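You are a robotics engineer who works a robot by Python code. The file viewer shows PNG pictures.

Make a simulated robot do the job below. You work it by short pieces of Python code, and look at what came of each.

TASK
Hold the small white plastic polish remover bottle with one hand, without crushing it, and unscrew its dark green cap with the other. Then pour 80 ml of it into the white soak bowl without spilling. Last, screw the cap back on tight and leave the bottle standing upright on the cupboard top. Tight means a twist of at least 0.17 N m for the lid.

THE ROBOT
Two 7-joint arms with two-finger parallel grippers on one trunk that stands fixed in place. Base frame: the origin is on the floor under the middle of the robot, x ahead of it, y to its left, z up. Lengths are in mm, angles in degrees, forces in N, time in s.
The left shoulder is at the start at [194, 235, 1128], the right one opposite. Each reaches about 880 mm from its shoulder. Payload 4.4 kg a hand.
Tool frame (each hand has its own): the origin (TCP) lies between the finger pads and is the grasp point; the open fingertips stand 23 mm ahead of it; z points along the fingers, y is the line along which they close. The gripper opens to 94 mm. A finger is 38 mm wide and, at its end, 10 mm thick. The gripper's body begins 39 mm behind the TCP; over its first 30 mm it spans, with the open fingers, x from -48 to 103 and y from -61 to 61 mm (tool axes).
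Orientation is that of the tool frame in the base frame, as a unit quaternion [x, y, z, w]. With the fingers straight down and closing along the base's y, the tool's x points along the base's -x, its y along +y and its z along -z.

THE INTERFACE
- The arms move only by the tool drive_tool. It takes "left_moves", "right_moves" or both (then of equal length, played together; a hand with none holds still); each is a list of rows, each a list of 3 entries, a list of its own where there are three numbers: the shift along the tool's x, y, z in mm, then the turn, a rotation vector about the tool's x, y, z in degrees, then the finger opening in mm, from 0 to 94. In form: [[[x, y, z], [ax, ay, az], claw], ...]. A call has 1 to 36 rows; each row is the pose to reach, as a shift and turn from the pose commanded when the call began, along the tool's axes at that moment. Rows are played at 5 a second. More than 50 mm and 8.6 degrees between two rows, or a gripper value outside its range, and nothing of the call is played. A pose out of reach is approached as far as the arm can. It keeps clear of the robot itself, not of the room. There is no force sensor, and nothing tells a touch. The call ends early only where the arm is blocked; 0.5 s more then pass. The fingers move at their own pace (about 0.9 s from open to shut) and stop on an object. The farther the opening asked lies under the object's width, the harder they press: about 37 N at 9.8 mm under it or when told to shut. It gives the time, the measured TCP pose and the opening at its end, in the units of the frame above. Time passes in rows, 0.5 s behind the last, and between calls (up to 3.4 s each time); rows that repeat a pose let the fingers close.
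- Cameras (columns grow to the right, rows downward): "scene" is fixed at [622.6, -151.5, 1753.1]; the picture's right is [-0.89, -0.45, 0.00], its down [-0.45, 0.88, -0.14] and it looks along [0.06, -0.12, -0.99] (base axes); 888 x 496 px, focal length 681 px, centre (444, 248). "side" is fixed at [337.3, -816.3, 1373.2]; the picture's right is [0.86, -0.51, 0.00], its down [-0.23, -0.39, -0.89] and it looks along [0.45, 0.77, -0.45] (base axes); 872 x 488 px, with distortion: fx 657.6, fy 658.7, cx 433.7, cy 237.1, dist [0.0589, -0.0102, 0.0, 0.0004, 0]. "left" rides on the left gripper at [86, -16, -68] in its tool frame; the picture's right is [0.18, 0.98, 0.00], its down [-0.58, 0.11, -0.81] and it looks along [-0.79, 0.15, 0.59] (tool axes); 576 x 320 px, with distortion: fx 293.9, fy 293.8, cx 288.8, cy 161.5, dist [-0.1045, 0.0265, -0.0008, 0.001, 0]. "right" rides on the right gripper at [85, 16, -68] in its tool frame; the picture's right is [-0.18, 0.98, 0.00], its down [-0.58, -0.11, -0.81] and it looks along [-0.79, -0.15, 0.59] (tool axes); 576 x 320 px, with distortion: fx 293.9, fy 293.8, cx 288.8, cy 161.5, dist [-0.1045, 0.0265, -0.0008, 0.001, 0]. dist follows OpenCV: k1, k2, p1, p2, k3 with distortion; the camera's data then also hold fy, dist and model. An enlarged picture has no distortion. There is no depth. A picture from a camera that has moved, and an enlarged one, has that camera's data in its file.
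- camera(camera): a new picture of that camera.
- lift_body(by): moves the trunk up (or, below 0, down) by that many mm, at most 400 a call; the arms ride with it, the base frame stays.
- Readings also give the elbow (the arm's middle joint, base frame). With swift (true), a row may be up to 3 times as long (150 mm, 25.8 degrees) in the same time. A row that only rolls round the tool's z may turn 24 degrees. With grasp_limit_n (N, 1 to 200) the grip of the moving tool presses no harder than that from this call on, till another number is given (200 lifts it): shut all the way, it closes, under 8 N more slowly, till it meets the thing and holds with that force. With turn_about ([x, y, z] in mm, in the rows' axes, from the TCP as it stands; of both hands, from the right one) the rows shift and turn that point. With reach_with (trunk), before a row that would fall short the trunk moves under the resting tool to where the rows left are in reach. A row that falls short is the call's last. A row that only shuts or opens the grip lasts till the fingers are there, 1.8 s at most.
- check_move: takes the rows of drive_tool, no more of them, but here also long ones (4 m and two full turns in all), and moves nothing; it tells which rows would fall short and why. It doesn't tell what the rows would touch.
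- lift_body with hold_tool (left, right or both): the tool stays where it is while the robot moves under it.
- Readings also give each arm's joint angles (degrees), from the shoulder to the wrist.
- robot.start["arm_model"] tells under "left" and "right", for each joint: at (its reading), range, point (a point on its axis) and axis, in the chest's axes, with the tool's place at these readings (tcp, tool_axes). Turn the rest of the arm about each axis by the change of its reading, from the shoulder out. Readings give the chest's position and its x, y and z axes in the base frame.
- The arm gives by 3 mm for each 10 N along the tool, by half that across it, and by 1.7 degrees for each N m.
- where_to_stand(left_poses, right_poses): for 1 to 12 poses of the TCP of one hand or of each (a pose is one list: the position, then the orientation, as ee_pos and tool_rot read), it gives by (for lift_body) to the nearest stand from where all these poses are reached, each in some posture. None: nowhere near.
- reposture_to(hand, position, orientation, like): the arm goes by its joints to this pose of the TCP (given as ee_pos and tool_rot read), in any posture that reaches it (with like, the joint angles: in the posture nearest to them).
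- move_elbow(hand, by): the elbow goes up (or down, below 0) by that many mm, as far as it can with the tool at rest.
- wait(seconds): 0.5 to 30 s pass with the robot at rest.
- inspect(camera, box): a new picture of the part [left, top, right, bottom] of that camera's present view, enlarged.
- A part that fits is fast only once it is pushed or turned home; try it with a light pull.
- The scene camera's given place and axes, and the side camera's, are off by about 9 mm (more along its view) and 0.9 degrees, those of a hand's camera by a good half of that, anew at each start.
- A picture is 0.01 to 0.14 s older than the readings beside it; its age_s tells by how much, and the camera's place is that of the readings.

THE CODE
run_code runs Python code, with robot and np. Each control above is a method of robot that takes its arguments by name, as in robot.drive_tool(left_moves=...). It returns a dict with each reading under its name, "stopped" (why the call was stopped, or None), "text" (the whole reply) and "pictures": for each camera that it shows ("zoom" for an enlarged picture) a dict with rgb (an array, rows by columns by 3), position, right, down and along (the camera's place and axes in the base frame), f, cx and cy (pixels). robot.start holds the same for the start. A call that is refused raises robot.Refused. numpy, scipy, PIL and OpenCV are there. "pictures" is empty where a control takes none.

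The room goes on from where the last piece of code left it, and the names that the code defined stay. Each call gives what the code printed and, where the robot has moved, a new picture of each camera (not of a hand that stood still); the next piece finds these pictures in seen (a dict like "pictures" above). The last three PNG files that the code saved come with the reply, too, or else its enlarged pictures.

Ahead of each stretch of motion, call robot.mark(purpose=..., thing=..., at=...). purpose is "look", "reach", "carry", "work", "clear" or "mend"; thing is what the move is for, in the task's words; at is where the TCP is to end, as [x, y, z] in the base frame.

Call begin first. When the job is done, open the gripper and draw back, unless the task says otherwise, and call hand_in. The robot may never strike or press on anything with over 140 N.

Request:
begin()

```text
The code runs in /workdir/runs/start0.
t: 0.0
left_ee_pos: [492.6, -46.9, 1137.3]
left_tool_rot: [0.0, 1.0, -0.001, 0.001]
left_finger_gap: 94.1
left_joint angles: [119.4, 36.7, -53.0, 114.2, 106.4, -107.9, 107.7]
left_elbow: [563.8, 274.8, 1185.1]
right_ee_pos: [389.0, -359.8, 1176.7]
right_tool_rot: [-0.001, 1.0, 0.0, 0.0]
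right_finger_gap: 94.0
right_joint angles: [79.4, 143.1, -29.8, 137.3, -41.5, 85.6, -149.1]
right_elbow: [80.9, -519.2, 1338.8]
trunk travel left (down, up): [-125.0, 263.0]
chest position: [146.0, -0.3, 1118.1]
chest axes: [[0.8958, 0.0, -0.4445], [0.0, 1.0, 0.0], [0.4445, 0.0, 0.8958]]
at 0 s; pictures: scene, right, left, side
```

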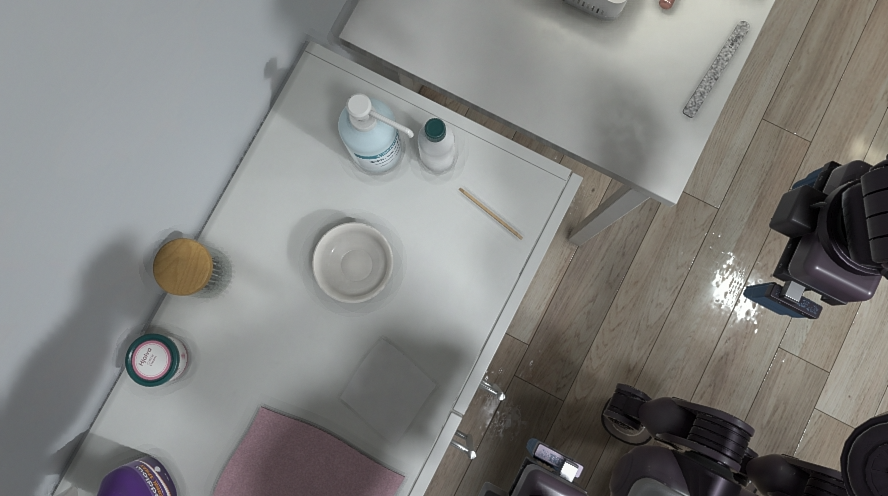

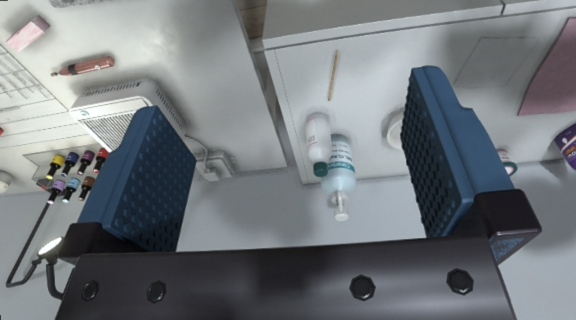

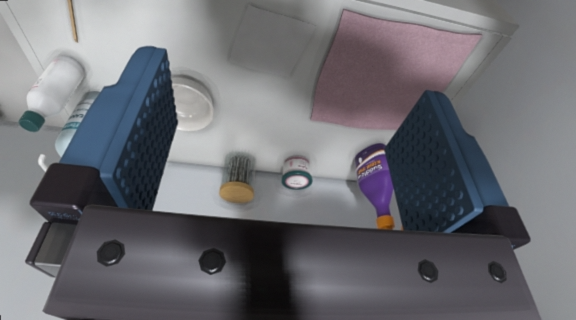

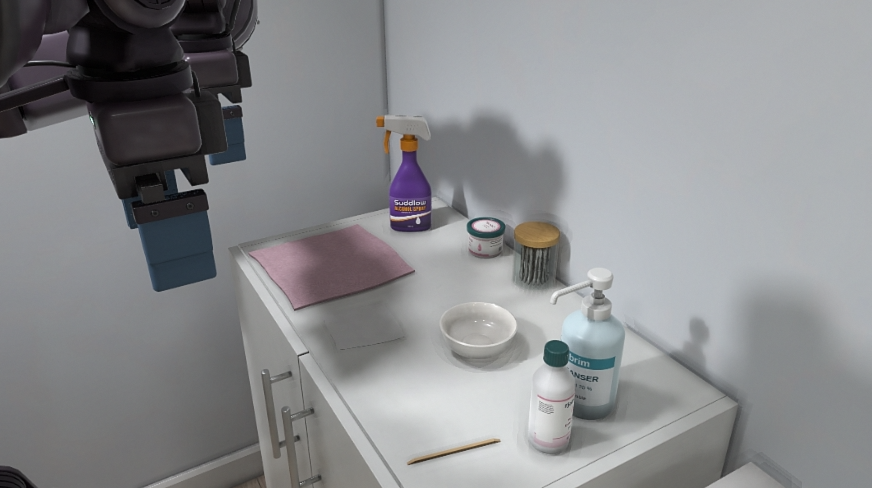

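```python
import json
from PIL import Image
s=robot.start
print(s.keys())
for k,v in s.items():
    if k!='pictures': print(k, v)
for c,p in s['pictures'].items():
    print(c,{k:v for k,v in p.items() if k!='rgb'})
z1=robot.inspect(camera='side',box=[470,255,680,480])['pictures']['zoom']
z2=robot.inspect(camera='scene',box=[320,80,500,200])['pictures']['zoom']
z3=robot.inspect(camera='side',box=[420,280,540,380])['pictures']['zoom']
for z in (z1,z2,z3): print({k:v for k,v in z.items() if k!='rgb'}, z['rgb'].shape)
```

```text
dict_keys(['stopped', 'text', 't', 'left_ee_pos', 'left_tool_rot', 'left_finger_gap', 'left_joint angles', 'left_elbow', 'right_ee_pos', 'right_tool_rot', 'right_finger_gap', 'right_joint angles', 'right_elbow', 'trunk travel left (down, up)', 'chest position', 'chest axes', 'pictures', 'arm_model'])
stopped None
text t: 0.0
left_ee_pos: [492.6, -46.9, 1137.3]
left_tool_rot: [0.0, 1.0, -0.001, 0.001]
left_finger_gap: 94.1
left_joint angles: [119.4, 36.7, -53.0, 114.2, 106.4, -107.9, 107.7]
left_elbow: [563.8, 274.8, 1185.1]
right_ee_pos: [389.0, -359.8, 1176.7]
right_tool_rot: [-0.001, 1.0, 0.0, 0.0]
right_finger_gap: 94.0
right_joint angles: [79.4, 143.1, -29.8, 137.3, -41.5, 85.6, -149.1]
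right_elbow: [80.9, -519.2, 1338.8]
trunk travel left (down, up): [-125.0, 263.0]
chest position: [146.0, -0.3, 1118.1]
chest axes: [[0.8958, 0.0, -0.4445], [0.0, 1.0, 0.0], [0.4445, 0.0, 0.8958]]
t 0.0
left_ee_pos [492.6, -46.9, 1137.3]
left_tool_rot [0.0, 1.0, -0.001, 0.001]
left_finger_gap 94.1
left_joint angles [119.4, 36.7, -53.0, 114.2, 106.4, -107.9, 107.7]
left_elbow [563.8, 274.8, 1185.1]
right_ee_pos [389.0, -359.8, 1176.7]
right_tool_rot [-0.001, 1.0, 0.0, 0.0]
right_finger_gap 94.0
right_joint angles [79.4, 143.1, -29.8, 137.3, -41.5, 85.6, -149.1]
right_elbow [80.9, -519.2, 1338.8]
trunk travel left (down, up) [-125.0, 263.0]
chest position [146.0, -0.3, 1118.1]
chest axes [[0.8958, 0.0, -0.4445], [0.0, 1.0, 0.0], [0.4445, 0.0, 0.8958]]
arm_model {'left': {'at': [119.38, 36.65, -52.96, 114.22, 106.36, -107.87, 107.66], 'range': [[-66.0, 170.0], [-23.0, 147.0], [-147.0, 147.0], [2.0, 144.0], [-164.0, 164.0], [-115.0, 115.0], [-172.0, 172.0]], 'point': [[20.0, 170.8, 0.0], [39.0, 235.2, 31.1], [131.3, 255.6, 91.8], [344.6, 274.2, 246.2], [323.9, 167.3, 283.3], [231.0, -45.8, 317.7], [255.5, -45.8, 268.4]], 'axis': [[0.0, -0.9553, -0.2955], [-0.4905, -0.2575, 0.8325], [-0.8216, -0.1816, -0.5403], [0.5665, -0.3661, -0.7383], [0.3951, 0.9069, -0.1465], [-0.8535, 0.3034, -0.4237], [-0.4446, 0.0, 0.8957]], 'slides': [False, False, False, False, False, False, False], 'tcp': [303.0, -45.8, 172.6], 'tool_axes': [[-0.8957, 0.0, -0.4446], [0.0, 1.0, 0.0], [0.4446, 0.0, -0.8957]]}, 'right': {'at': [79.37, 143.07, -29.78, 137.25, -41.51, 85.61, -149.08], 'range': [[-66.0, 170.0], [-23.0, 147.0], [-147.0, 147.0], [2.0, 144.0], [-164.0, 164.0], [-115.0, 115.0], [-172.0, 172.0]], 'point': [[20.0, -170.8, 0.0], [41.5, -239.5, 17.0], [-23.2, -322.9, 55.5], [-156.6, -518.9, 171.7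], [-67.5, -479.3, 232.8], [120.5, -358.9, 306.1], [145.0, -358.9, 256.8]], 'axis': [[0.0, -0.9553, 0.2955], [-0.1845, -0.2904, -0.9389], [-0.576, -0.7421, 0.3428], [-0.5995, 0.6686, 0.44], [0.8002, 0.5124, 0.3117], [-0.4603, 0.8578, -0.2286], [0.4447, -0.0001, -0.8957]], 'slides': [False, False, False, False, False, False, False], 'tcp': [192.6, -358.9, 161.0], 'tool_axes': [[-0.8957, -0.0001, -0.4447], [0.0, 1.0, -0.0002], [0.4447, -0.0001, -0.8957]]}}
scene {'position': array([ 622.6, -151.5, 1753.1]), 'right': array([-0.8922, -0.4517,  0.    ]), 'down': array([-0.4475,  0.8839, -0.1357]), 'along': array([ 0.0613, -0.1211, -0.9908]), 'f': 681.4, 'cx': 444.0, 'cy': 248.0, 'age_s': 0.089}
right {'position': array([ 304.9, -341.7, 1244.2]), 'right': array([ 1.828e-01,  9.831e-01, -5.000e-04]), 'down': array([ 0.5819, -0.1077,  0.8061]), 'along': array([ 0.7924, -0.1477, -0.5919]), 'f': 293.9, 'cx': 288.8, 'cy': 161.5, 'fy': 293.8, 'dist': array([-0.1045,  0.0265, -0.0008,  0.001 ,  0.    ]), 'model': 'radial', 'age_s': 0.029}
left {'position': array([ 409. ,  -61.1, 1205.5]), 'right': array([-0.1837,  0.983 , -0.0016]), 'down': array([0.5809, 0.1099, 0.8064]), 'along': array([ 0.793 ,  0.1473, -0.5912]), 'f': 293.9, 'cx': 288.8, 'cy': 161.5, 'fy': 293.8, 'dist': array([-0.1045,  0.0265, -0.0008,  0.001 ,  0.    ]), 'model': 'radial', 'age_s': 0.037}
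side {'position': array([ 337.3, -816.3, 1373.2]), 'right': array([ 0.8605, -0.5094,  0.    ]), 'down': array([-0.2301, -0.3887, -0.8922]), 'along': array([ 0.4545,  0.7677, -0.4517]), 'f': 657.6, 'cx': 433.7, 'cy': 237.1, 'fy': 658.7, 'dist': array([ 0.0589, -0.0102,  0.    ,  0.0004,  0.    ]), 'model': 'radial', 'age_s': 0.059}
{'position': array([ 337.3, -816.3, 1373.2]), 'right': array([ 0.8605, -0.5094,  0.    ]), 'down': array([-0.2301, -0.3887, -0.8922]), 'along': array([ 0.4545,  0.7677, -0.4517]), 'f': 1437.8, 'cx': 129.6, 'cy': -38.7, 'age_s': 0.059} (487, 872, 3)
{'position': array([ 622.6, -151.5, 1753.1]), 'right': array([-0.8922, -0.4517,  0.    ]), 'down': array([-0.4475,  0.8839, -0.1357]), 'along': array([ 0.0613, -0.1211, -0.9908]), 'f': 2816.3, 'cx': 584.5, 'cy': 694.4, 'age_s': 0.089} (496, 888, 3)
{'position': array([ 337.3, -816.3, 1373.2]), 'right': array([ 0.8605, -0.5094,  0.    ]), 'down': array([-0.2301, -0.3887, -0.8922]), 'along': array([ 0.4545,  0.7677, -0.4517]), 'f': 3221.0, 'cx': 209.5, 'cy': -209.4, 'age_s': 0.059} (487, 872, 3)
at 0 s; pictures: 002_zoom.png, 003_zoom.png, 004_zoom.png
```

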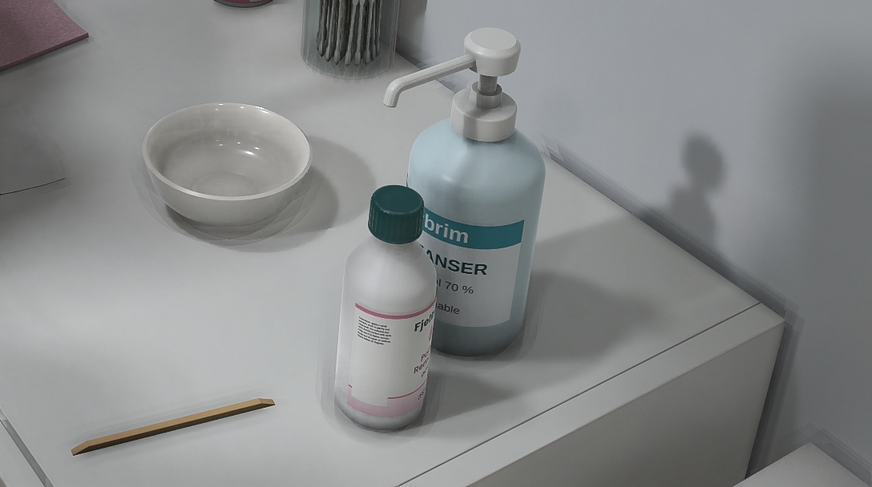

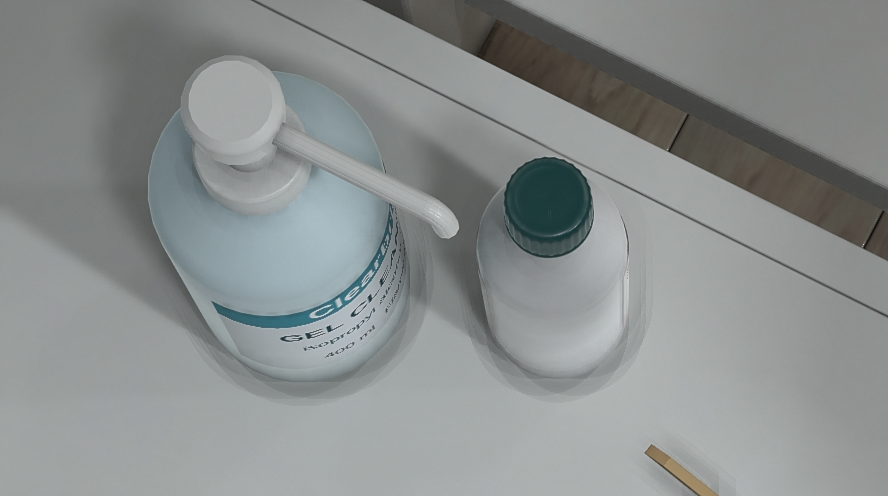

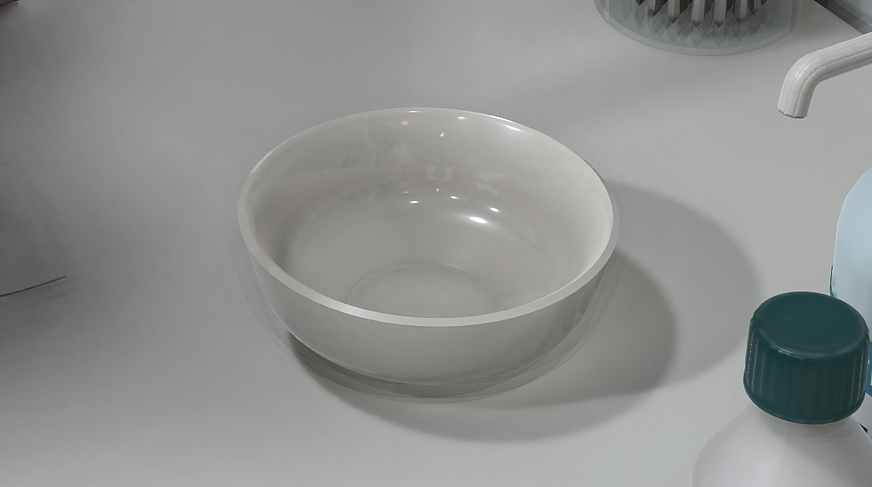

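```python
z4=robot.inspect(camera='side',box=[500,335,620,460])['pictures']['zoom']
z5=robot.inspect(camera='left',box=[0,40,130,140])['pictures']['zoom']
z6=robot.inspect(camera='right',box=[270,100,380,230])['pictures']['zoom']
for z in (z4,z5,z6): print({k:v for k,v in z.items() if k!='rgb'}, z['rgb'].shape)
```

```text
{'position': array([ 337.3, -816.3, 1373.2]), 'right': array([ 0.8605, -0.5094,  0.    ]), 'down': array([-0.2301, -0.3887, -0.8922]), 'along': array([ 0.4545,  0.7677, -0.4517]), 'f': 2588.3, 'cx': -58.0, 'cy': -382.3, 'age_s': 0.059} (487, 872, 3)
{'position': array([ 409. ,  -61.1, 1205.5]), 'right': array([-0.1837,  0.983 , -0.0016]), 'down': array([0.5809, 0.1099, 0.8064]), 'along': array([ 0.793 ,  0.1473, -0.5912]), 'f': 841.0, 'cx': 920.8, 'cy': 383.3, 'age_s': 0.037} (320, 576, 3)
{'position': array([ 304.9, -341.7, 1244.2]), 'right': array([ 1.828e-01,  9.831e-01, -5.000e-04]), 'down': array([ 0.5819, -0.1077,  0.8061]), 'along': array([ 0.7924, -0.1477, -0.5919]), 'f': 712.8, 'cx': 198.5, 'cy': 151.0, 'age_s': 0.029} (320, 576, 3)
at 0 s; pictures: 005_zoom.png, 006_zoom.png, 007_zoom.png
```

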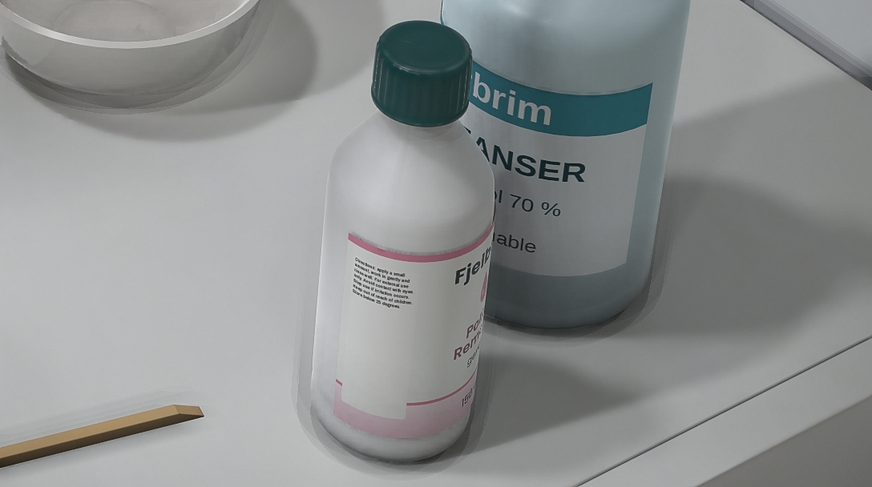

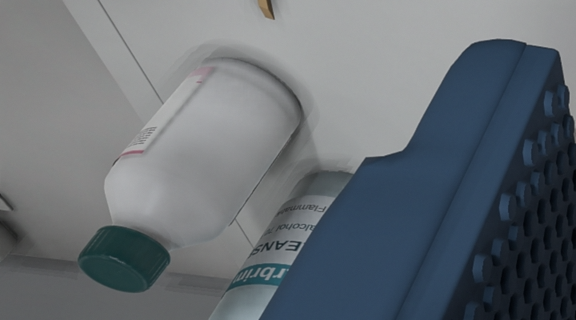

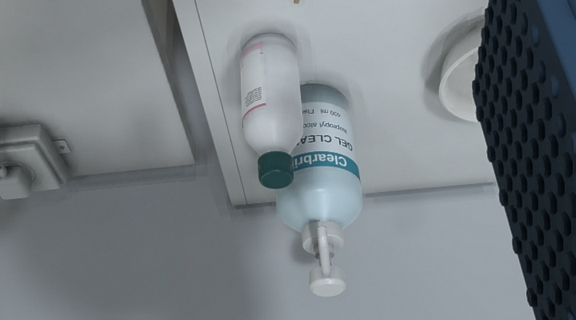

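```python
import cv2
from scipy.spatial.transform import Rotation as Rot
from scipy.optimize import least_squares
np.set_printoptions(precision=2,suppress=True,linewidth=160)
def camR(p): return np.array([p['right'],p['down'],p['along']],float)
def ray(p,u,v):
    fy=p.get('fy',p['f'])
    if 'dist' in p:
        K=np.array([[p['f'],0,p['cx']],[0,fy,p['cy']],[0,0,1.]])
        x,y=cv2.undistortPoints(np.array([[[u,v]]],float),K,np.array(p['dist'],float))[0,0]
    else: x,y=(u-p['cx'])/p['f'],(v-p['cy'])/fy
    d=camR(p).T@np.array([x,y,1.]); return np.array(p['position'],float),d/np.linalg.norm(d)
def proj(p,X):
    X=np.atleast_2d(X).astype(float)
    c=(X-p['position'])@camR(p).T
    x=c[:,0]/c[:,2];y=c[:,1]/c[:,2]
    if 'dist' in p:
        k1,k2,p1,p2,k3=p['dist'];r2=x*x+y*y;f=1+k1*r2+k2*r2**2+k3*r2**3
        x,y=x*f+2*p1*x*y+p2*(r2+2*x*x), y*f+p1*(r2+2*y*y)+2*p2*x*y
    return np.stack([p['cx']+p['f']*x,p['cy']+p.get('fy',p['f'])*y],1)
def tri(obs):
    A=np.zeros((3,3));b=np.zeros(3);rs=[]
    for p,u,v in obs:
        o,d=ray(p,u,v);M=np.eye(3)-np.outer(d,d);A+=M;b+=M@o;rs.append((o,M))
    X=np.linalg.solve(A,b)
    return X,np.array([np.linalg.norm(M@(X-o)) for o,M in rs])
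def onz(p,u,v,z):
    o,d=ray(p,u,v);return o+d*(z-o[2])/d[2]
P0=s['pictures']
print('cap top',tri([(z4,424,48),(z2,548,199),(z5,115,272),(z6,276,178)]))
print('cap top',tri([(z4,424,48),(z2,548,199)]))
print('cap top',tri([(z5,115,272),(z6,276,178)]))
print('pump top',tri([(z1,491,40),(z2,231,100),(z6,328,286)]))
print('nozzle',tri([(z1,390,104),(z2,446,232)]))
print('stick a',tri([(z4,203,413),(z2,649,448),(z5,269,17),(z6,296,2)]))
print('stick b',tri([(P0['side'],408,462),(P0['scene'],521,238),(P0['right'],337,50)]))
print('bowl rim',tri([(z3,428,215),(P0['scene'],352.5,262)]))
print('cloth corner',tri([(P0['side'],414,270),(P0['scene'],213,494),(P0['left'],311,120)]))
print('cloth corner',tri([(P0['side'],294,309),(P0['scene'],404,476),(P0['left'],343,10)]))
print('cloth corner',tri([(P0['side'],414,270),(P0['scene'],261,407),(P0['left'],311,120)]))
print('far corner',tri([(P0['side'],738,403),(P0['scene'],309,41),(P0['right'],303,184)]))
```

```text
cap top (array([ 752.77, -373.25,  939.78]), array([3.45, 6.43, 2.42, 7.79]))
cap top (array([ 750.52, -379.1 ,  942.1 ]), array([0.91, 0.91]))
cap top (array([ 745.22, -365.24,  945.54]), array([1.98, 1.98]))
pump top (array([ 835.3 , -343.9 ,  994.58]), array([3.66, 5.61, 8.18]))
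nozzle (array([ 767.22, -348.11,  976.28]), array([1.54, 1.54]))
stick a (array([ 702.74, -345.72,  805.58]), array([4.46, 8.18, 3.49, 9.7 ]))
stick b (array([ 592.72, -322.29,  809.52]), array([3.5 , 5.95, 8.32]))
bowl rim (array([ 779.4 , -190.26,  850.77]), array([0.76, 0.76]))
cloth corner (array([825.01, 110.43, 786.91]), array([18.94, 63.57, 47.86]))
cloth corner (array([588.31,  39.2 , 808.37]), array([3.13, 7.28, 8.1 ]))
cloth corner (array([804.74,  46.93, 809.62]), array([4.94, 7.78, 8.81]))
far corner (array([ 997.79, -442.66,  809.04]), array([ 5.47,  7.92, 12.05]))
at 0 s; pictures: none, as the robot has not moved
```

```python
z7=robot.inspect(camera='side',box=[0,0,300,300])['pictures']['zoom']
z8=robot.inspect(camera='scene',box=[720,150,888,330])['pictures']['zoom']
z9=robot.inspect(camera='scene',box=[279,220,427,303])['pictures']['zoom']
for z in (z7,z8,z9): print({k:v for k,v in z.items() if k!='rgb'}, z['rgb'].shape)
import os; print(os.listdir('.'))
```

```text
{'position': array([ 337.3, -816.3, 1373.2]), 'right': array([ 0.86, -0.51,  0.  ]), 'down': array([-0.23, -0.39, -0.89]), 'along': array([ 0.45,  0.77, -0.45]), 'f': 1078.4, 'cx': 730.4, 'cy': 384.4, 'age_s': 0.059} (487, 872, 3)
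{'position': array([ 622.6, -151.5, 1753.1]), 'right': array([-0.89, -0.45,  0.  ]), 'down': array([-0.45,  0.88, -0.14]), 'along': array([ 0.06, -0.12, -0.99]), 'f': 1877.6, 'cx': -335.5, 'cy': 270.0, 'age_s': 0.089} (496, 888, 3)
{'position': array([ 622.6, -151.5, 1753.1]), 'right': array([-0.89, -0.45,  0.  ]), 'down': array([-0.45,  0.88, -0.14]), 'along': array([ 0.06, -0.12, -0.99]), 'f': 4071.8, 'cx': 987.8, 'cy': 167.3, 'age_s': 0.089} (496, 888, 3)
['now.json', '.link', '.new', '.mark', '.shown', 'printed.txt', 'pics']
at 0 s; pictures: 008_zoom.png, 009_zoom.png, 010_zoom.png
```

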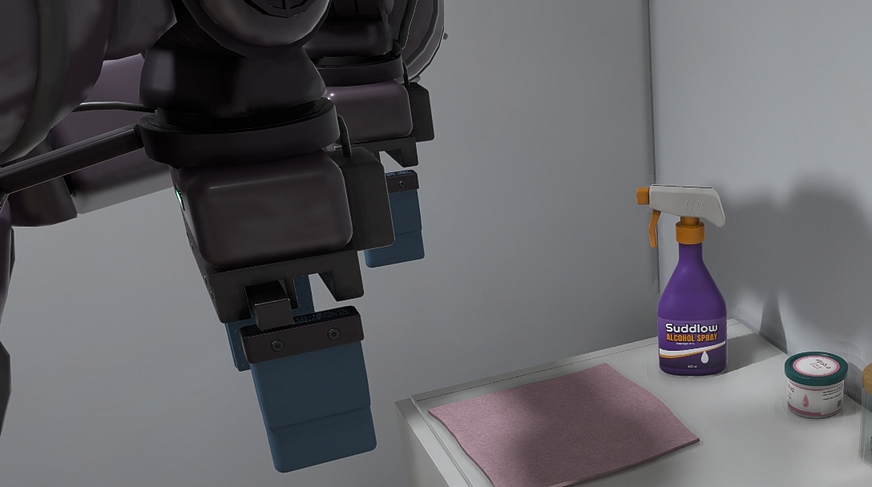

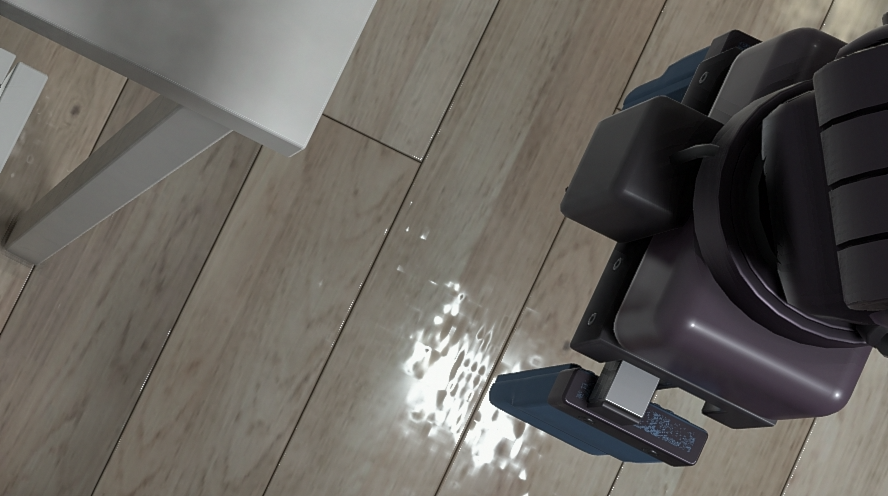

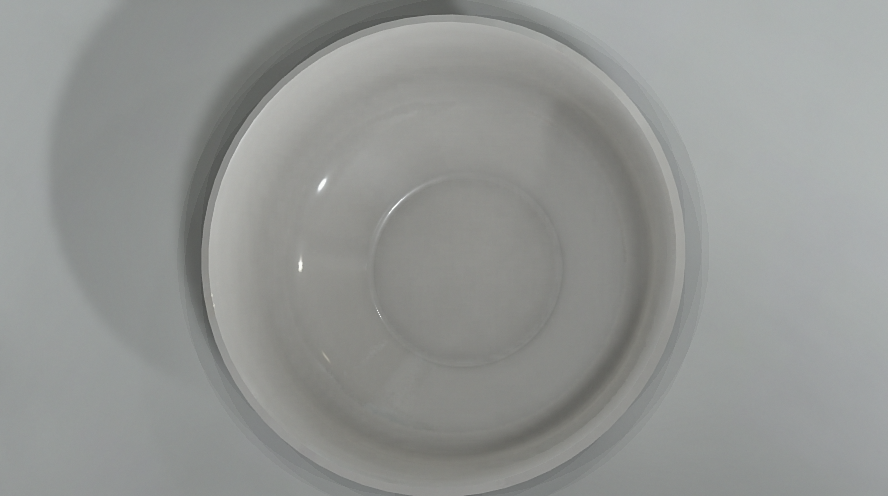

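```python
import time
from PIL import ImageDraw
def zoom(cam,box): return robot.inspect(camera=cam,box=[float(b) for b in box])['pictures']['zoom']
def zoom_at(cam,p,X,k=6):
    H,W=p['rgb'].shape[:2];u,v=proj(p,X)[0]
    w,h=W/k/2,H/k/2
    if not(0<=u<W and 0<=v<H): return None
    b=[max(0,u-w),max(0,v-h),min(W,u+w),min(H,v+h)]
    return zoom(cam,[round(x) for x in b])
def crop(z,u,v,n=200,sc=1):
    im=Image.fromarray(z['rgb'].astype(np.uint8));m=n//sc
    x0,y0=int(round(u-m/2)),int(round(v-m/2))
    c=im.crop((x0,y0,x0+m,y0+m)).resize((n,n),Image.BICUBIC)
    q={k:z[k] for k in z if k!='rgb'};q=dict(q);q['f']=z['f']*sc;q['cx']=(z['cx']-x0+.5)*sc-.5;q['cy']=(z['cy']-y0+.5)*sc-.5
    return c,q
LM={'stickA':(702.7,-345.7,808),'stickB':(592.7,-322.3,809.5),'cloth1':(588.3,39.2,808.4),'cloth2':(804.7,46.9,809.6),'corner':(997.8,-442.7,809),'cap':(750,-373,942),'nozzle':(767,-348,976),'seam':(555,-60,809)}
cams=['scene','side','left','right']
tiles={}
t0=time.time()
for gi,names in enumerate([list(LM)[:4],list(LM)[4:]]):
    M=Image.new('RGB',(1000,1000))
    for i,nm in enumerate(names):
        for j,c in enumerate(cams):
            z=zoom_at(c,P0[c],LM[nm])
            if z is None: continue
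            u,v=proj(z,LM[nm])[0]
            im,q=crop(z,u,v,250)
            q['cx']+=j*250;q['cy']+=i*250;q['cam']=c
            tiles[nm,c]=q;M.paste(im,(j*250,i*250))
    M.save(f'm{gi}.png')
print(time.time()-t0)
```

```text
23.492374897003174
at 0 s; pictures: m0.png, m1.png
```

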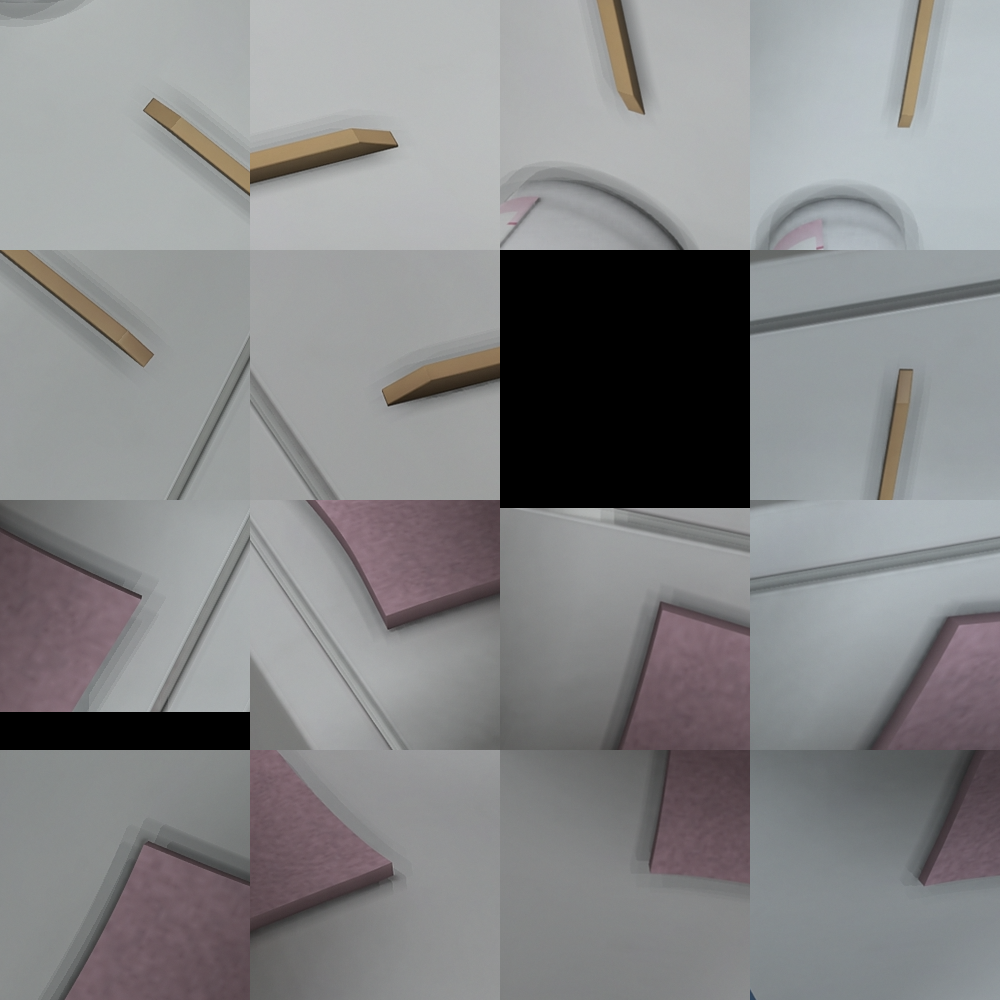

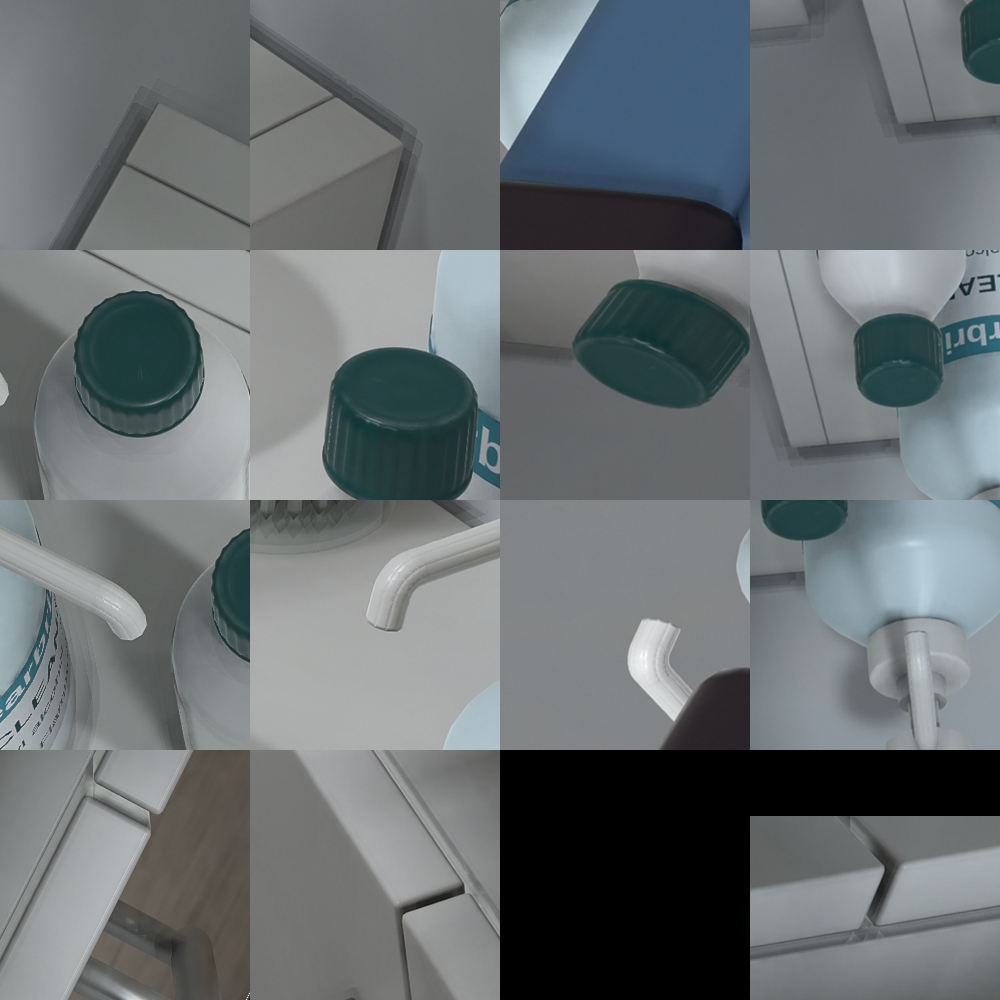

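```python
def TR(r,h): return np.array(r[h+'_ee_pos'],float),Rot.from_quat(r[h+'_tool_rot']).as_matrix()
OBS=[] # (name, cam, pic, u, v, sigma_px)
def add(nm,c,p,u,v,sg): OBS.append((nm,c,p,u,v,sg))
D={'stickA':dict(scene=(148.5,103),side=(395,139),left=(638,112),right=(904,127)),
'stickB':dict(scene=(149,361),side=(385.5,397),right=(906,370)),
'cloth1':dict(scene=(141,599),side=(387,616),left=(663,608),right=(958,624)),
'cloth2':dict(scene=(145,844),side=(392,863),left=(653,873),right=(925,885)),
'cap':dict(scene=(136,343),side=(405,385),left=(640,370),right=(900,382)),
'nozzle':dict(scene=(133,627),side=(384,622),left=(659,627),right=(917,636))}
for nm,d in D.items():
    for c,(u,v) in d.items(): add(nm,c,tiles[nm,c],u,v,2.0 if nm not in('cap','nozzle') else 3)
for nm,d in {'cornerS':dict(scene=(125,164),side=(335,96),right=(932,122)),'corner':dict(scene=(160,103),side=(403,142),right=(897,124))}.items():
    for c,(u,v) in d.items(): add(nm,c,tiles['corner',c],u,v,2.5)
pr,Rr=TR(s,'right');pl,Rl=TR(s,'left')
KN={'rf-':(pr+Rr@[0,-56,23],1.2),'lf-':(pl+Rl@[0,-56,23],1.2),'rf+c':(pr+Rr@[-18,52,22],2),'rf-c':(pr+Rr@[-18,-52,22],2)}
add('rf-','side',z7,327,461,2);add('lf-','side',z7,396,264,2)
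add('rf+c','scene',z8,492,392,4);add('rf-c','scene',z8,628,98,5)
FLAT=['stickA','stickB','cornerS','corner']
CAL={c:np.zeros(6) for c in cams}
def fix(p,c,cal=None):
    e=(CAL if cal is None else cal)[c];R=camR(p)
    U,_,Vt=np.linalg.svd(R);R=U@Vt
    q=dict(p);q['position']=np.array(p['position'])+R.T@e[:3]
    R2=Rot.from_rotvec(np.radians(e[3:])).as_matrix()@R
    q['right'],q['down'],q['along']=R2;return q
def BA(verbose=True):
    global CAL,PTS
    names=sorted({o[0] for o in OBS})
    X0=[KN[n][0] if n in KN else tri([(fix(o[2],o[1]),o[3],o[4]) for o in OBS if o[0]==n])[0] for n in names]
    x0=np.concatenate([np.concatenate([CAL[c] for c in cams]),np.ravel(X0),[808]])
    def res(x,det=False):
        cal={c:x[6*i:6*i+6] for i,c in enumerate(cams)};X=dict(zip(names,x[24:-1].reshape(-1,3)));r=[];dd=[]
        for nm,c,p,u,v,sg in OBS:
            e=(proj(fix(p,c,cal),X[nm])[0]-[u,v]);r+=list(e/sg);dd.append((nm,c,e))
        for c in cams:
            k=1 if c in('scene','side') else .55
            r+=list(cal[c]/np.array([5,5,8,.55,.55,.55])/k)
        for n in KN:
            if n in X: r+=list((X[n]-KN[n][0])/KN[n][1])
        for n in FLAT: r.append((X[n][2]-x[-1]-(0.7 if 'stick' in n else 0))/0.5)
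        return dd if det else np.array(r)
    so=least_squares(res,x0,loss='soft_l1',f_scale=2)
    x=so.x;CAL={c:x[6*i:6*i+6] for i,c in enumerate(cams)};PTS=dict(zip(names,x[24:-1].reshape(-1,3)))
    sd=np.sqrt(np.diag(np.linalg.inv(so.jac.T@so.jac)))
    if verbose:
        print('cost',so.cost,'table',x[-1],sd[-1])
        for i,c in enumerate(cams): print(c,CAL[c],sd[6*i:6*i+6])
        for i,n in enumerate(names): print(n,PTS[n],sd[24+3*i:27+3*i])
        print([(n,c,e.round(1)) for n,c,e in res(x,True) if np.abs(e).max()>3])
    return x[-1]
ZT=BA()
```

```text
cost 14.32828448424177 table 802.4592620369654 3.289848842603919
scene [ 2.82 -2.44 -5.7   0.64  0.63  0.41] [3.38 2.89 4.32 0.21 0.23 0.19]
side [ 4.5  -3.37  3.35  0.2   0.57 -0.13] [2.37 2.17 4.1  0.19 0.19 0.14]
left [-1.5   0.26  5.73  0.1   0.09 -0.06] [2.38 1.88 1.57 0.21 0.24 0.18]
right [-0.81 -3.52  3.5  -0.    0.5   0.24] [1.77 1.84 1.66 0.15 0.21 0.18]
cap [ 754.51 -371.35  938.1 ] [2.81 1.99 2.34]
cloth1 [587.59  44.9  808.56] [2.18 3.29 3.7 ]
cloth2 [806.03  53.54 809.37] [3.61 3.58 3.85]
corner [1001.04 -440.37  802.49] [4.89 2.87 3.33]
cornerS [1001.19 -422.93  802.43] [4.89 2.82 3.34]
lf- [ 492.55 -102.76 1114.88] [1.05 1.18 1.1 ]
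nozzle [ 769.97 -340.98  973.36] [2.85 1.93 2.14]
rf+c [ 407.07 -306.2  1154.27] [1.38 1.59 1.93]
rf- [ 388.66 -415.7  1153.8 ] [0.99 1.16 1.08]
rf-c [ 407.36 -412.65 1154.98] [1.48 1.66 1.9 ]
stickA [ 704.51 -343.    803.07] [2.6  2.06 3.26]
stickB [ 592.44 -319.11  803.25] [1.89 1.91 3.27]
[('cap', 'scene', array([2.6, 4.4])), ('cap', 'right', array([0.1, 3. ])), ('nozzle', 'scene', array([-0.5, -4.3])), ('nozzle', 'left', array([ 0.7, -3.3]))]
at 0 s; pictures: none, as the robot has not moved
```

```python
def ring(c,r,ax=(0,0,1),n=90):
    ax=np.array(ax,float);ax/=np.linalg.norm(ax);a=np.cross(ax,[1,0.01,0.02]);a/=np.linalg.norm(a);b=np.cross(ax,a)
    t=np.linspace(0,2*np.pi,n);return np.array(c)+r*(np.outer(np.cos(t),a)+np.outer(np.sin(t),b))
def overlay(z,cam,curves,fn=None,col=(255,0,0)):
    im=Image.fromarray(z['rgb'].astype(np.uint8));d=ImageDraw.Draw(im);p=fix(z,cam)
    for cu in curves:
        for u,v in proj(p,cu): d.point((u,v),fill=col)
    if fn: im.save(fn)
    return im
zb1=zoom('side',[510,370,600,460]); zb2=zoom('side',[510,330,600,415]); zb3=zoom('scene',[400,105,470,185])
B0=np.array([754.5,-371.5,802.5])
prof=[(0,20),(4,23.5),(20,23.5),(80,23.5),(92,23.5),(117,13),(135.5,13)]
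cur=[ring(B0+[0,0,h],r) for h,r in prof]
overlay(z4,'side',cur,'a.png');overlay(zb3,'scene',cur,'b.png')
a=overlay(z5,'left',cur);b=overlay(z6,'right',cur)
M=Image.new('RGB',(1152,320));M.paste(a,(0,0));M.paste(b,(576,0));M.save('c.png')
```

```text
at 0 s; pictures: a.png, b.png, c.png
```

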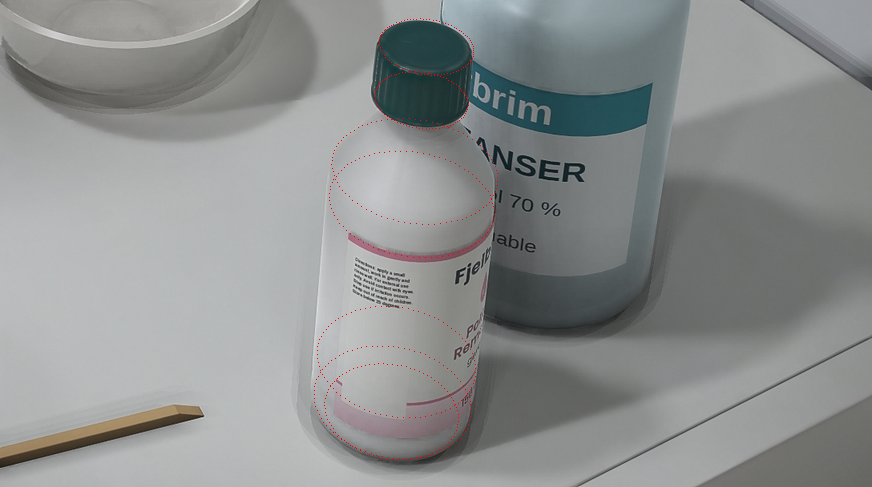

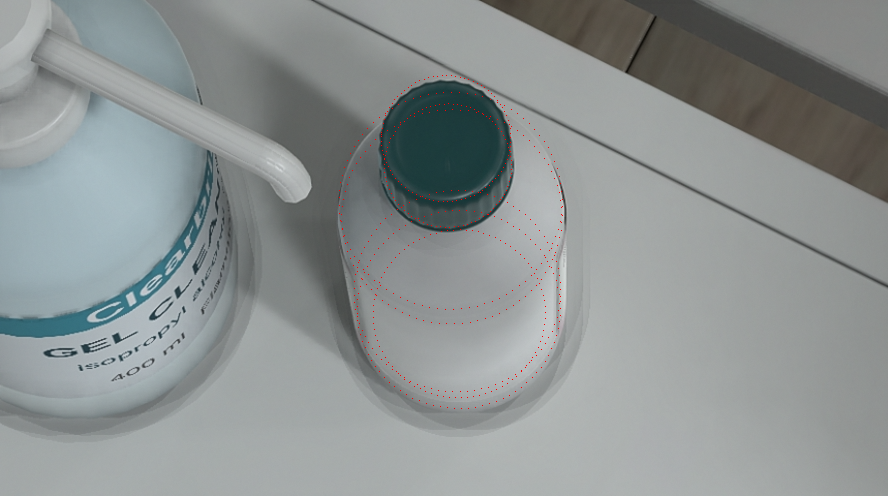

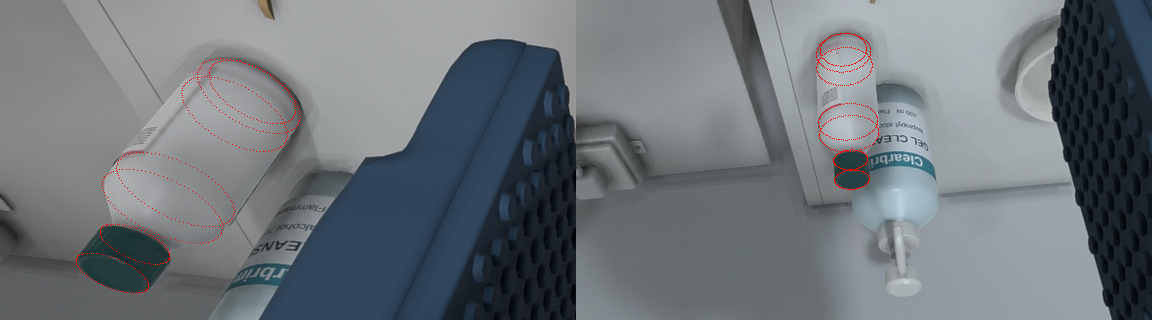

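```python
def zavg(cam,box,n=4):
    zs=[zoom(cam,box) for _ in range(n)];z=dict(zs[0]);z['rgb']=np.mean([q['rgb'].astype(float) for q in zs],0);return z
BOXS=[270,216,436,308];BOXD=[406,290,551,371]
bs0=zavg('scene',BOXS);bd0=zavg('side',BOXD)
def enh(z,lo=None,hi=None):
    g=z['rgb'].astype(float);lo=np.percentile(g,2) if lo is None else lo;hi=np.percentile(g,99) if hi is None else hi
    q=dict(z);q['rgb']=np.clip((g-lo)/(hi-lo)*255,0,255);return q
def save(z,fn): Image.fromarray(z['rgb'].astype(np.uint8)).save(fn)
save(enh(bs0),'a.png');save(enh(bd0,50,200),'b.png')
print(bs0['f'],bd0['f'])
```

```text
3644.9 3963.3
at 0 s; pictures: a.png, b.png
```

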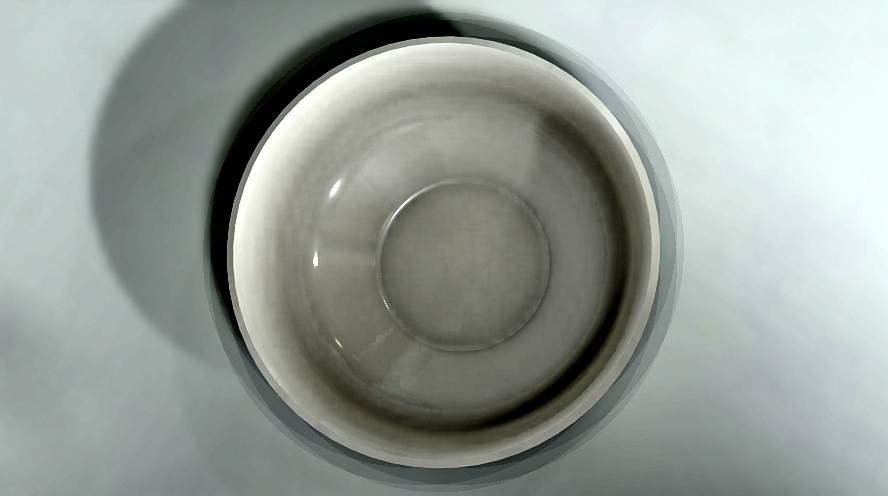

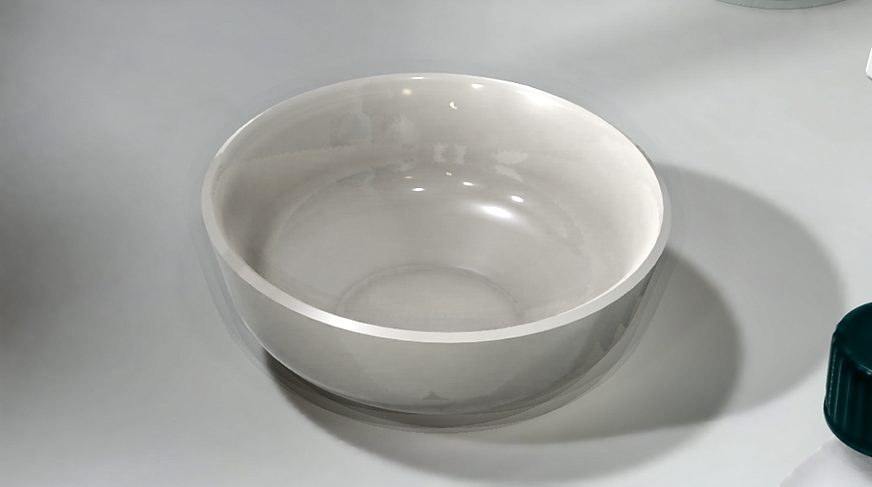

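```python
def fitring(obs,x0,fixed=None):
    def res(x):
        r=[]
        for p,pts in obs:
            for u,v in pts:
                X=onz(p,u,v,x[2]);d=X[:2]-x[:2];q=np.r_[x[:2]+d/np.linalg.norm(d)*x[3],x[2]]
                t=np.r_[-d[1],d[0],0]/np.linalg.norm(d)
                a,b=proj(p,[q,q+t*.1]);tt=(b-a)/np.linalg.norm(b-a)
                r.append(tt[0]*(v-a[1])-tt[1]*(u-a[0]))
        if fixed is not None: r+=list((x[:2]-fixed)*3)
        return np.array(r)
    so=least_squares(res,x0);return so.x,np.abs(so.fun).max()
rim_s=[(227.5,255),(660,250),(446,36),(442,468)]
rim_d=[(201.5,203),(671,211),(430,72.5),(436,342)]
print('rim outer',fitring([(fix(bs0,'scene'),rim_s),(fix(bd0,'side'),rim_d)],[783,-185,845,54]))
print('rim inner',fitring([(fix(bs0,'scene'),[(234,255),(652,250),(446,43),(442,460)]),(fix(bd0,'side'),[(211,203),(662,211),(430,77),(436,332)])],[783,-185,845,54]))
print('bottom',fitring([(fix(bs0,'scene'),[(376,262),(550,262),(463,178),(463,352)]),(fix(bd0,'side'),[(338,308),(430,264),(522,310),(380,273),(490,279)])],[783,-185,808,22]))
```

```text
rim outer (array([ 782.09, -178.39,  844.82,   54.78]), np.float64(0.8167872978692731))
rim inner (array([ 782.18, -178.35,  845.44,   52.68]), np.float64(1.3664987097198518))
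bottom (array([ 781.87, -178.27,  810.25,   22.75]), np.float64(1.2063876885003404))
at 0 s; pictures: none, as the robot has not moved
```

```python
from scipy.spatial.transform import Slerp
BW=np.array([782.0,-178.3])
def Rx(a): return Rot.from_euler('x',a,degrees=True).as_matrix()
def Ry(a): return Rot.from_euler('y',a,degrees=True).as_matrix()
def Rz(a): return Rot.from_euler('z',a,degrees=True).as_matrix()
DOWN=np.diag([-1.,1,-1]); FWD=np.array([[0,0,1.],[0,-1,0],[1,0,0]])
CMD={'right':[TR(s,'right')[0],DOWN.copy(),94.],'left':[TR(s,'left')[0],DOWN.copy(),94.]}
def rows(h,poses):
    p0,R0,_=CMD[h]
    return [[[float(x) for x in R0.T@(p-p0)],[float(x) for x in np.degrees(Rot.from_matrix(R0.T@R).as_rotvec())],float(g)] for p,R,g in poses]
def steps(h,poses):
    P=[CMD[h]]+list(poses)
    return max(np.linalg.norm(b[0]-a[0]) for a,b in zip(P,P[1:])),max(np.degrees(Rot.from_matrix(a[1].T@b[1]).magnitude()) for a,b in zip(P,P[1:]))
def ease(n,a=0.25):
    t=(np.arange(n)+.5)/n;v=np.minimum(1,np.minimum(t,1-t)/a+0.15);return np.cumsum(v)/v.sum()
def bez(P,t):
    P=[np.array(p,float) for p in P]
    while len(P)>1: P=[(1-t)*a+t*b for a,b in zip(P,P[1:])]
    return P[0]
def line(a,b,n,e=0.25):
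    sl=Slerp([0,1],Rot.from_matrix([a[1],b[1]]))
    return [(a[0]+(b[0]-a[0])*t,sl(min(t,1)).as_matrix(),a[2]+(b[2]-a[2])*t) for t in ease(n,e)]
LAST=s;LOG=[]
def show(r):
    print('t',r['t'],'stopped',r['stopped'])
    for h in('right','left'):
        p,R=TR(r,h);print(h,p,'dp',p-CMD[h][0],'drot',np.degrees(Rot.from_matrix(R@CMD[h][1].T).as_rotvec()),'gap',r[h+'_finger_gap'],'q',r[h+'_joint angles'],'el',r[h+'_elbow'])
    print('chest',r['chest position'])
def go(right=None,left=None,quiet=False,**kw):
    global LAST
    a={}
    if right: a['right_moves']=rows('right',right)
    if left: a['left_moves']=rows('left',left)
    r=robot.drive_tool(**a,**kw);LAST=r;LOG.append(r)
    if right: CMD['right']=list(right[-1])
    if left: CMD['left']=list(left[-1])
    if not quiet or r['stopped']: show(r)
    if r['stopped']: print(r['text'])
    return r
def chk(right=None,left=None):
    a={}
    if right: a['right_moves']=rows('right',right)
    if left: a['left_moves']=rows('left',left)
    r=robot.check_move(**a);print(r['text']);return r
AM=s['arm_model']
def fk(h,q,r=None):
    r=LAST if r is None else r;m=AM[h];T=np.eye(4);pts=[]
    for i in range(7):
        pt=np.array(m['point'][i]);ax=np.array(m['axis'][i]);ax=ax/np.linalg.norm(ax)
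        pts.append(T[:3,:3]@pt+T[:3,3]);R=Rot.from_rotvec(ax*np.radians(q[i]-m['at'][i])).as_matrix()
        A=np.eye(4);A[:3,:3]=R;A[:3,3]=pt-R@pt;T=T@A
    C=np.array(r['chest axes']).T;c=np.array(r['chest position'])
    return c+C@(T[:3,:3]@m['tcp']+T[:3,3]),C@T[:3,:3]@np.array(m['tool_axes']).T,np.array([c+C@p for p in pts])
def ik(h,p,R,q0,w=0.02):
    rg=np.array(AM[h]['range']);q0=np.clip(q0,rg[:,0]+.1,rg[:,1]-.1)
    def f(q):
        a,b,_=fk(h,q);return np.r_[a-p,200*Rot.from_matrix(R.T@b).as_rotvec(),w*(q-q0),0.001*(q-rg.mean(1))]
    so=least_squares(f,q0,bounds=(rg[:,0],rg[:,1]));return so.x,np.linalg.norm(so.fun[:6])
def sim(h,poses,q=None,every=3):
    q=np.array(LAST[h+'_joint angles']) if q is None else q
    for i,(p,R,g) in enumerate(poses):
        q,e=ik(h,p,R,q)
        if i%every==0 or i==len(poses)-1: print(i,p,q.round(0),round(e,1),'el',fk(h,q)[2][3].round(0))
    return q
pre=np.array([655,-371.4,868.])
p0=CMD['right'][0]
path1=[(bez([p0,[470,-365,1080],[540,-371,900],pre],t),Ry(-90*t)@DOWN@Rz(180*t),94-14*t) for t in ease(30,0.15)]
print(steps('right',path1),np.abs(path1[-1][1]-FWD).max())
r=chk(right=path1+[(np.array([749,-371.4,861.]),FWD,80)]);print(r.keys())
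q=sim('right',path1)
```

```text
(np.float64(16.83969543528362), np.float64(7.520792755588676)) 2.220446049250313e-16
right hand would fall short: row 7, 8, 9, 10, 11, 12, 13, 14, 15, 16, 17, 18, 19, 20, 21, 22, 23, 24, 25, 26, 27, 28, 29, 30, 31 (row 7: joint 2, 4 at its end (1 is at the shoulder); short by 8.0 mm and 4.0 degrees; another posture of the arm reaches the last pose; with reach_with the robot looks for a place from which the rows are in reach)
dict_keys(['stopped', 'text', 'right hand would fall short', 'pictures'])
0 [ 391.37 -359.95 1173.85] [  79.  144.  -30.  138.  -42.   84. -148.] 0.0 el [  80. -518. 1342.]
3 [ 410.37 -361.2  1149.11] [  77.  146.  -33.  141.  -47.   72. -134.] 0.0 el [  76. -507. 1352.]
6 [ 436.96 -362.98 1110.17] [  71.  147.  -37.  144.  -57.   54. -112.] 5.1 el [  87. -498. 1367.]
9 [ 463.57 -364.72 1068.46] [ 57. 147. -37. 144. -68.  35. -87.] 20.8 el [ 127. -486. 1389.]
12 [ 490.67 -366.38 1025.93] [  39.  147.  -34.  144. -109.   17.  -31.] 27.9 el [ 189. -472. 1405.]
15 [ 518.74 -367.88  984.54] [  26.  138.  -28.  144. -164.   28.   37.] 24.1 el [ 243. -509. 1365.]
18 [ 548.25 -369.19  946.23] [  31.  113.  -29.  144. -164.   50.   39.] 21.9 el [ 249. -591. 1232.]
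21 [ 579.67 -370.25  912.98] [  10.   46.   12.  138. -164.   55.   -8.] 0.0 el [ 139. -516.  849.]
24 [ 613.48 -370.99  886.73] [  15.   26.   15.  130. -164.   42.  -10.] 0.0 el [ 143. -409.  770.]
27 [ 645.5  -371.35  871.01] [  19.   18.   17.  121. -160.   29.   -5.] 0.0 el [ 161. -360.  750.]
29 [ 655.  -371.4  868. ] [  20.   17.   17.  119. -158.   26.   -4.] 0.0 el [ 168. -351.  747.]
at 0 s; pictures: scene, side
```

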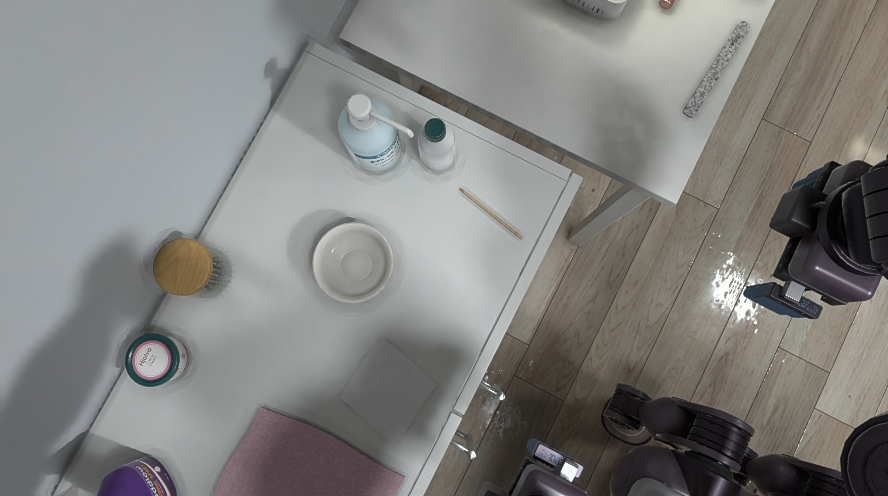

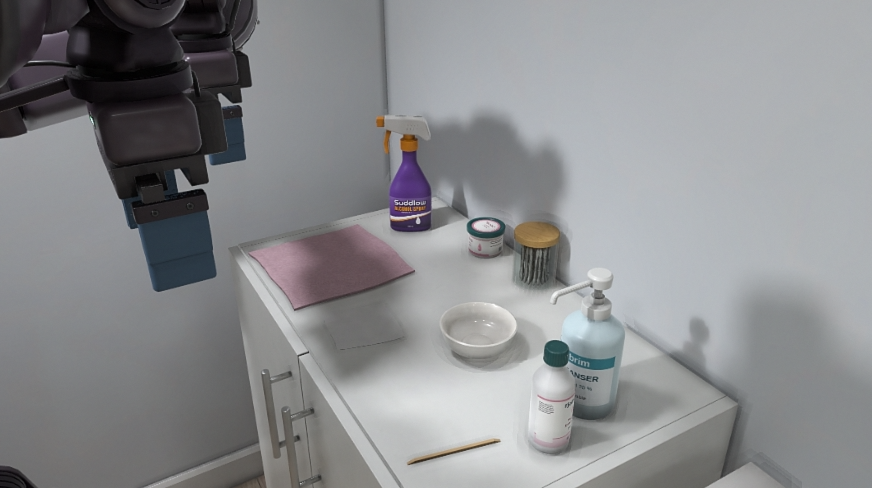

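```python
def iks(h,p,R,ez,n=25,seed=0):
    rg=np.array(AM[h]['range']);rs=np.random.RandomState(seed);out=[]
    def f(q):
        a,b,pt=fk(h,q);return np.r_[a-p,200*Rot.from_matrix(R.T@b).as_rotvec(),0.3*(pt[3][2]-ez)]
    for i in range(n):
        so=least_squares(f,rs.uniform(rg[:,0],rg[:,1]),bounds=(rg[:,0],rg[:,1]),max_nfev=60)
        if so.cost<0.1 and not any(np.abs(so.x-o).max()<3 for o in out): out.append(so.x)
    return out
G=np.array([749,-371.4,861.])
for ez in (900,1000,1150):
    for q in iks('right',G,FWD,ez,14): print(ez,q.round(0),fk('right',q)[2][3].round(0))
for tilt in (0,60,90,-90):
  for q in iks('right',np.array([760,-260 if tilt>=0 else -100,890.]),Rx(-tilt)@FWD,960,10): print('pour',tilt,q.round(0),fk('right',q)[2][3].round(0))
```

```text
900 [ 35.  59. -22. 104. -40. -33. -84.] [ 285. -538.  900.]
900 [ 35.  59. -22. 104. 140.  33.  96.] [ 285. -538.  900.]
900 [ 86. -19.  99. 105.  38. -69.  86.] [441. -59. 900.]
900 [  86.  -19.   99.  105. -142.   69.  -94.] [441. -59. 900.]
1000 [ 51.  75. -51. 105. -44. -48. -60.] [ 337. -568. 1000.]
1000 [ 51.  75. -51. 105. 136.  48. 120.] [ 337. -568. 1000.]
1000 [106. -11. 127. 105.  29. -81.  68.] [ 505.  -64. 1000.]
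1000 [ 106.  -11.  127.  105. -151.   81. -112.] [ 505.  -64. 1000.]
1150 [ 108.   74. -130.  105.  -38.  -71.  -29.] [ 453. -509. 1150.]
1150 [ 108.   74. -130.  105.  142.   71.  151.] [ 453. -509. 1150.]
pour 0 [ 58.  64. -51. 109. -34. -56. -79.] [ 384. -524.  960.]
pour 0 [ 58.  64. -51. 109. 146.  56. 101.] [ 384. -524.  960.]
pour 60 [  58.   64.  -51.  109.  -34.  -56. -139.] [ 384. -524.  960.]
pour 90 [  58.   64.  -51.  109.  -34.  -56. -169.] [ 384. -524.  960.]
pour -90 [ 78.  49. -71. 106. -30. -75.  10.] [ 482. -420.  960.]
pour -90 [  78.   49.  -71.  106.  150.   75. -170.] [ 482. -420.  960.]
at 0 s; pictures: none, as the robot has not moved
```

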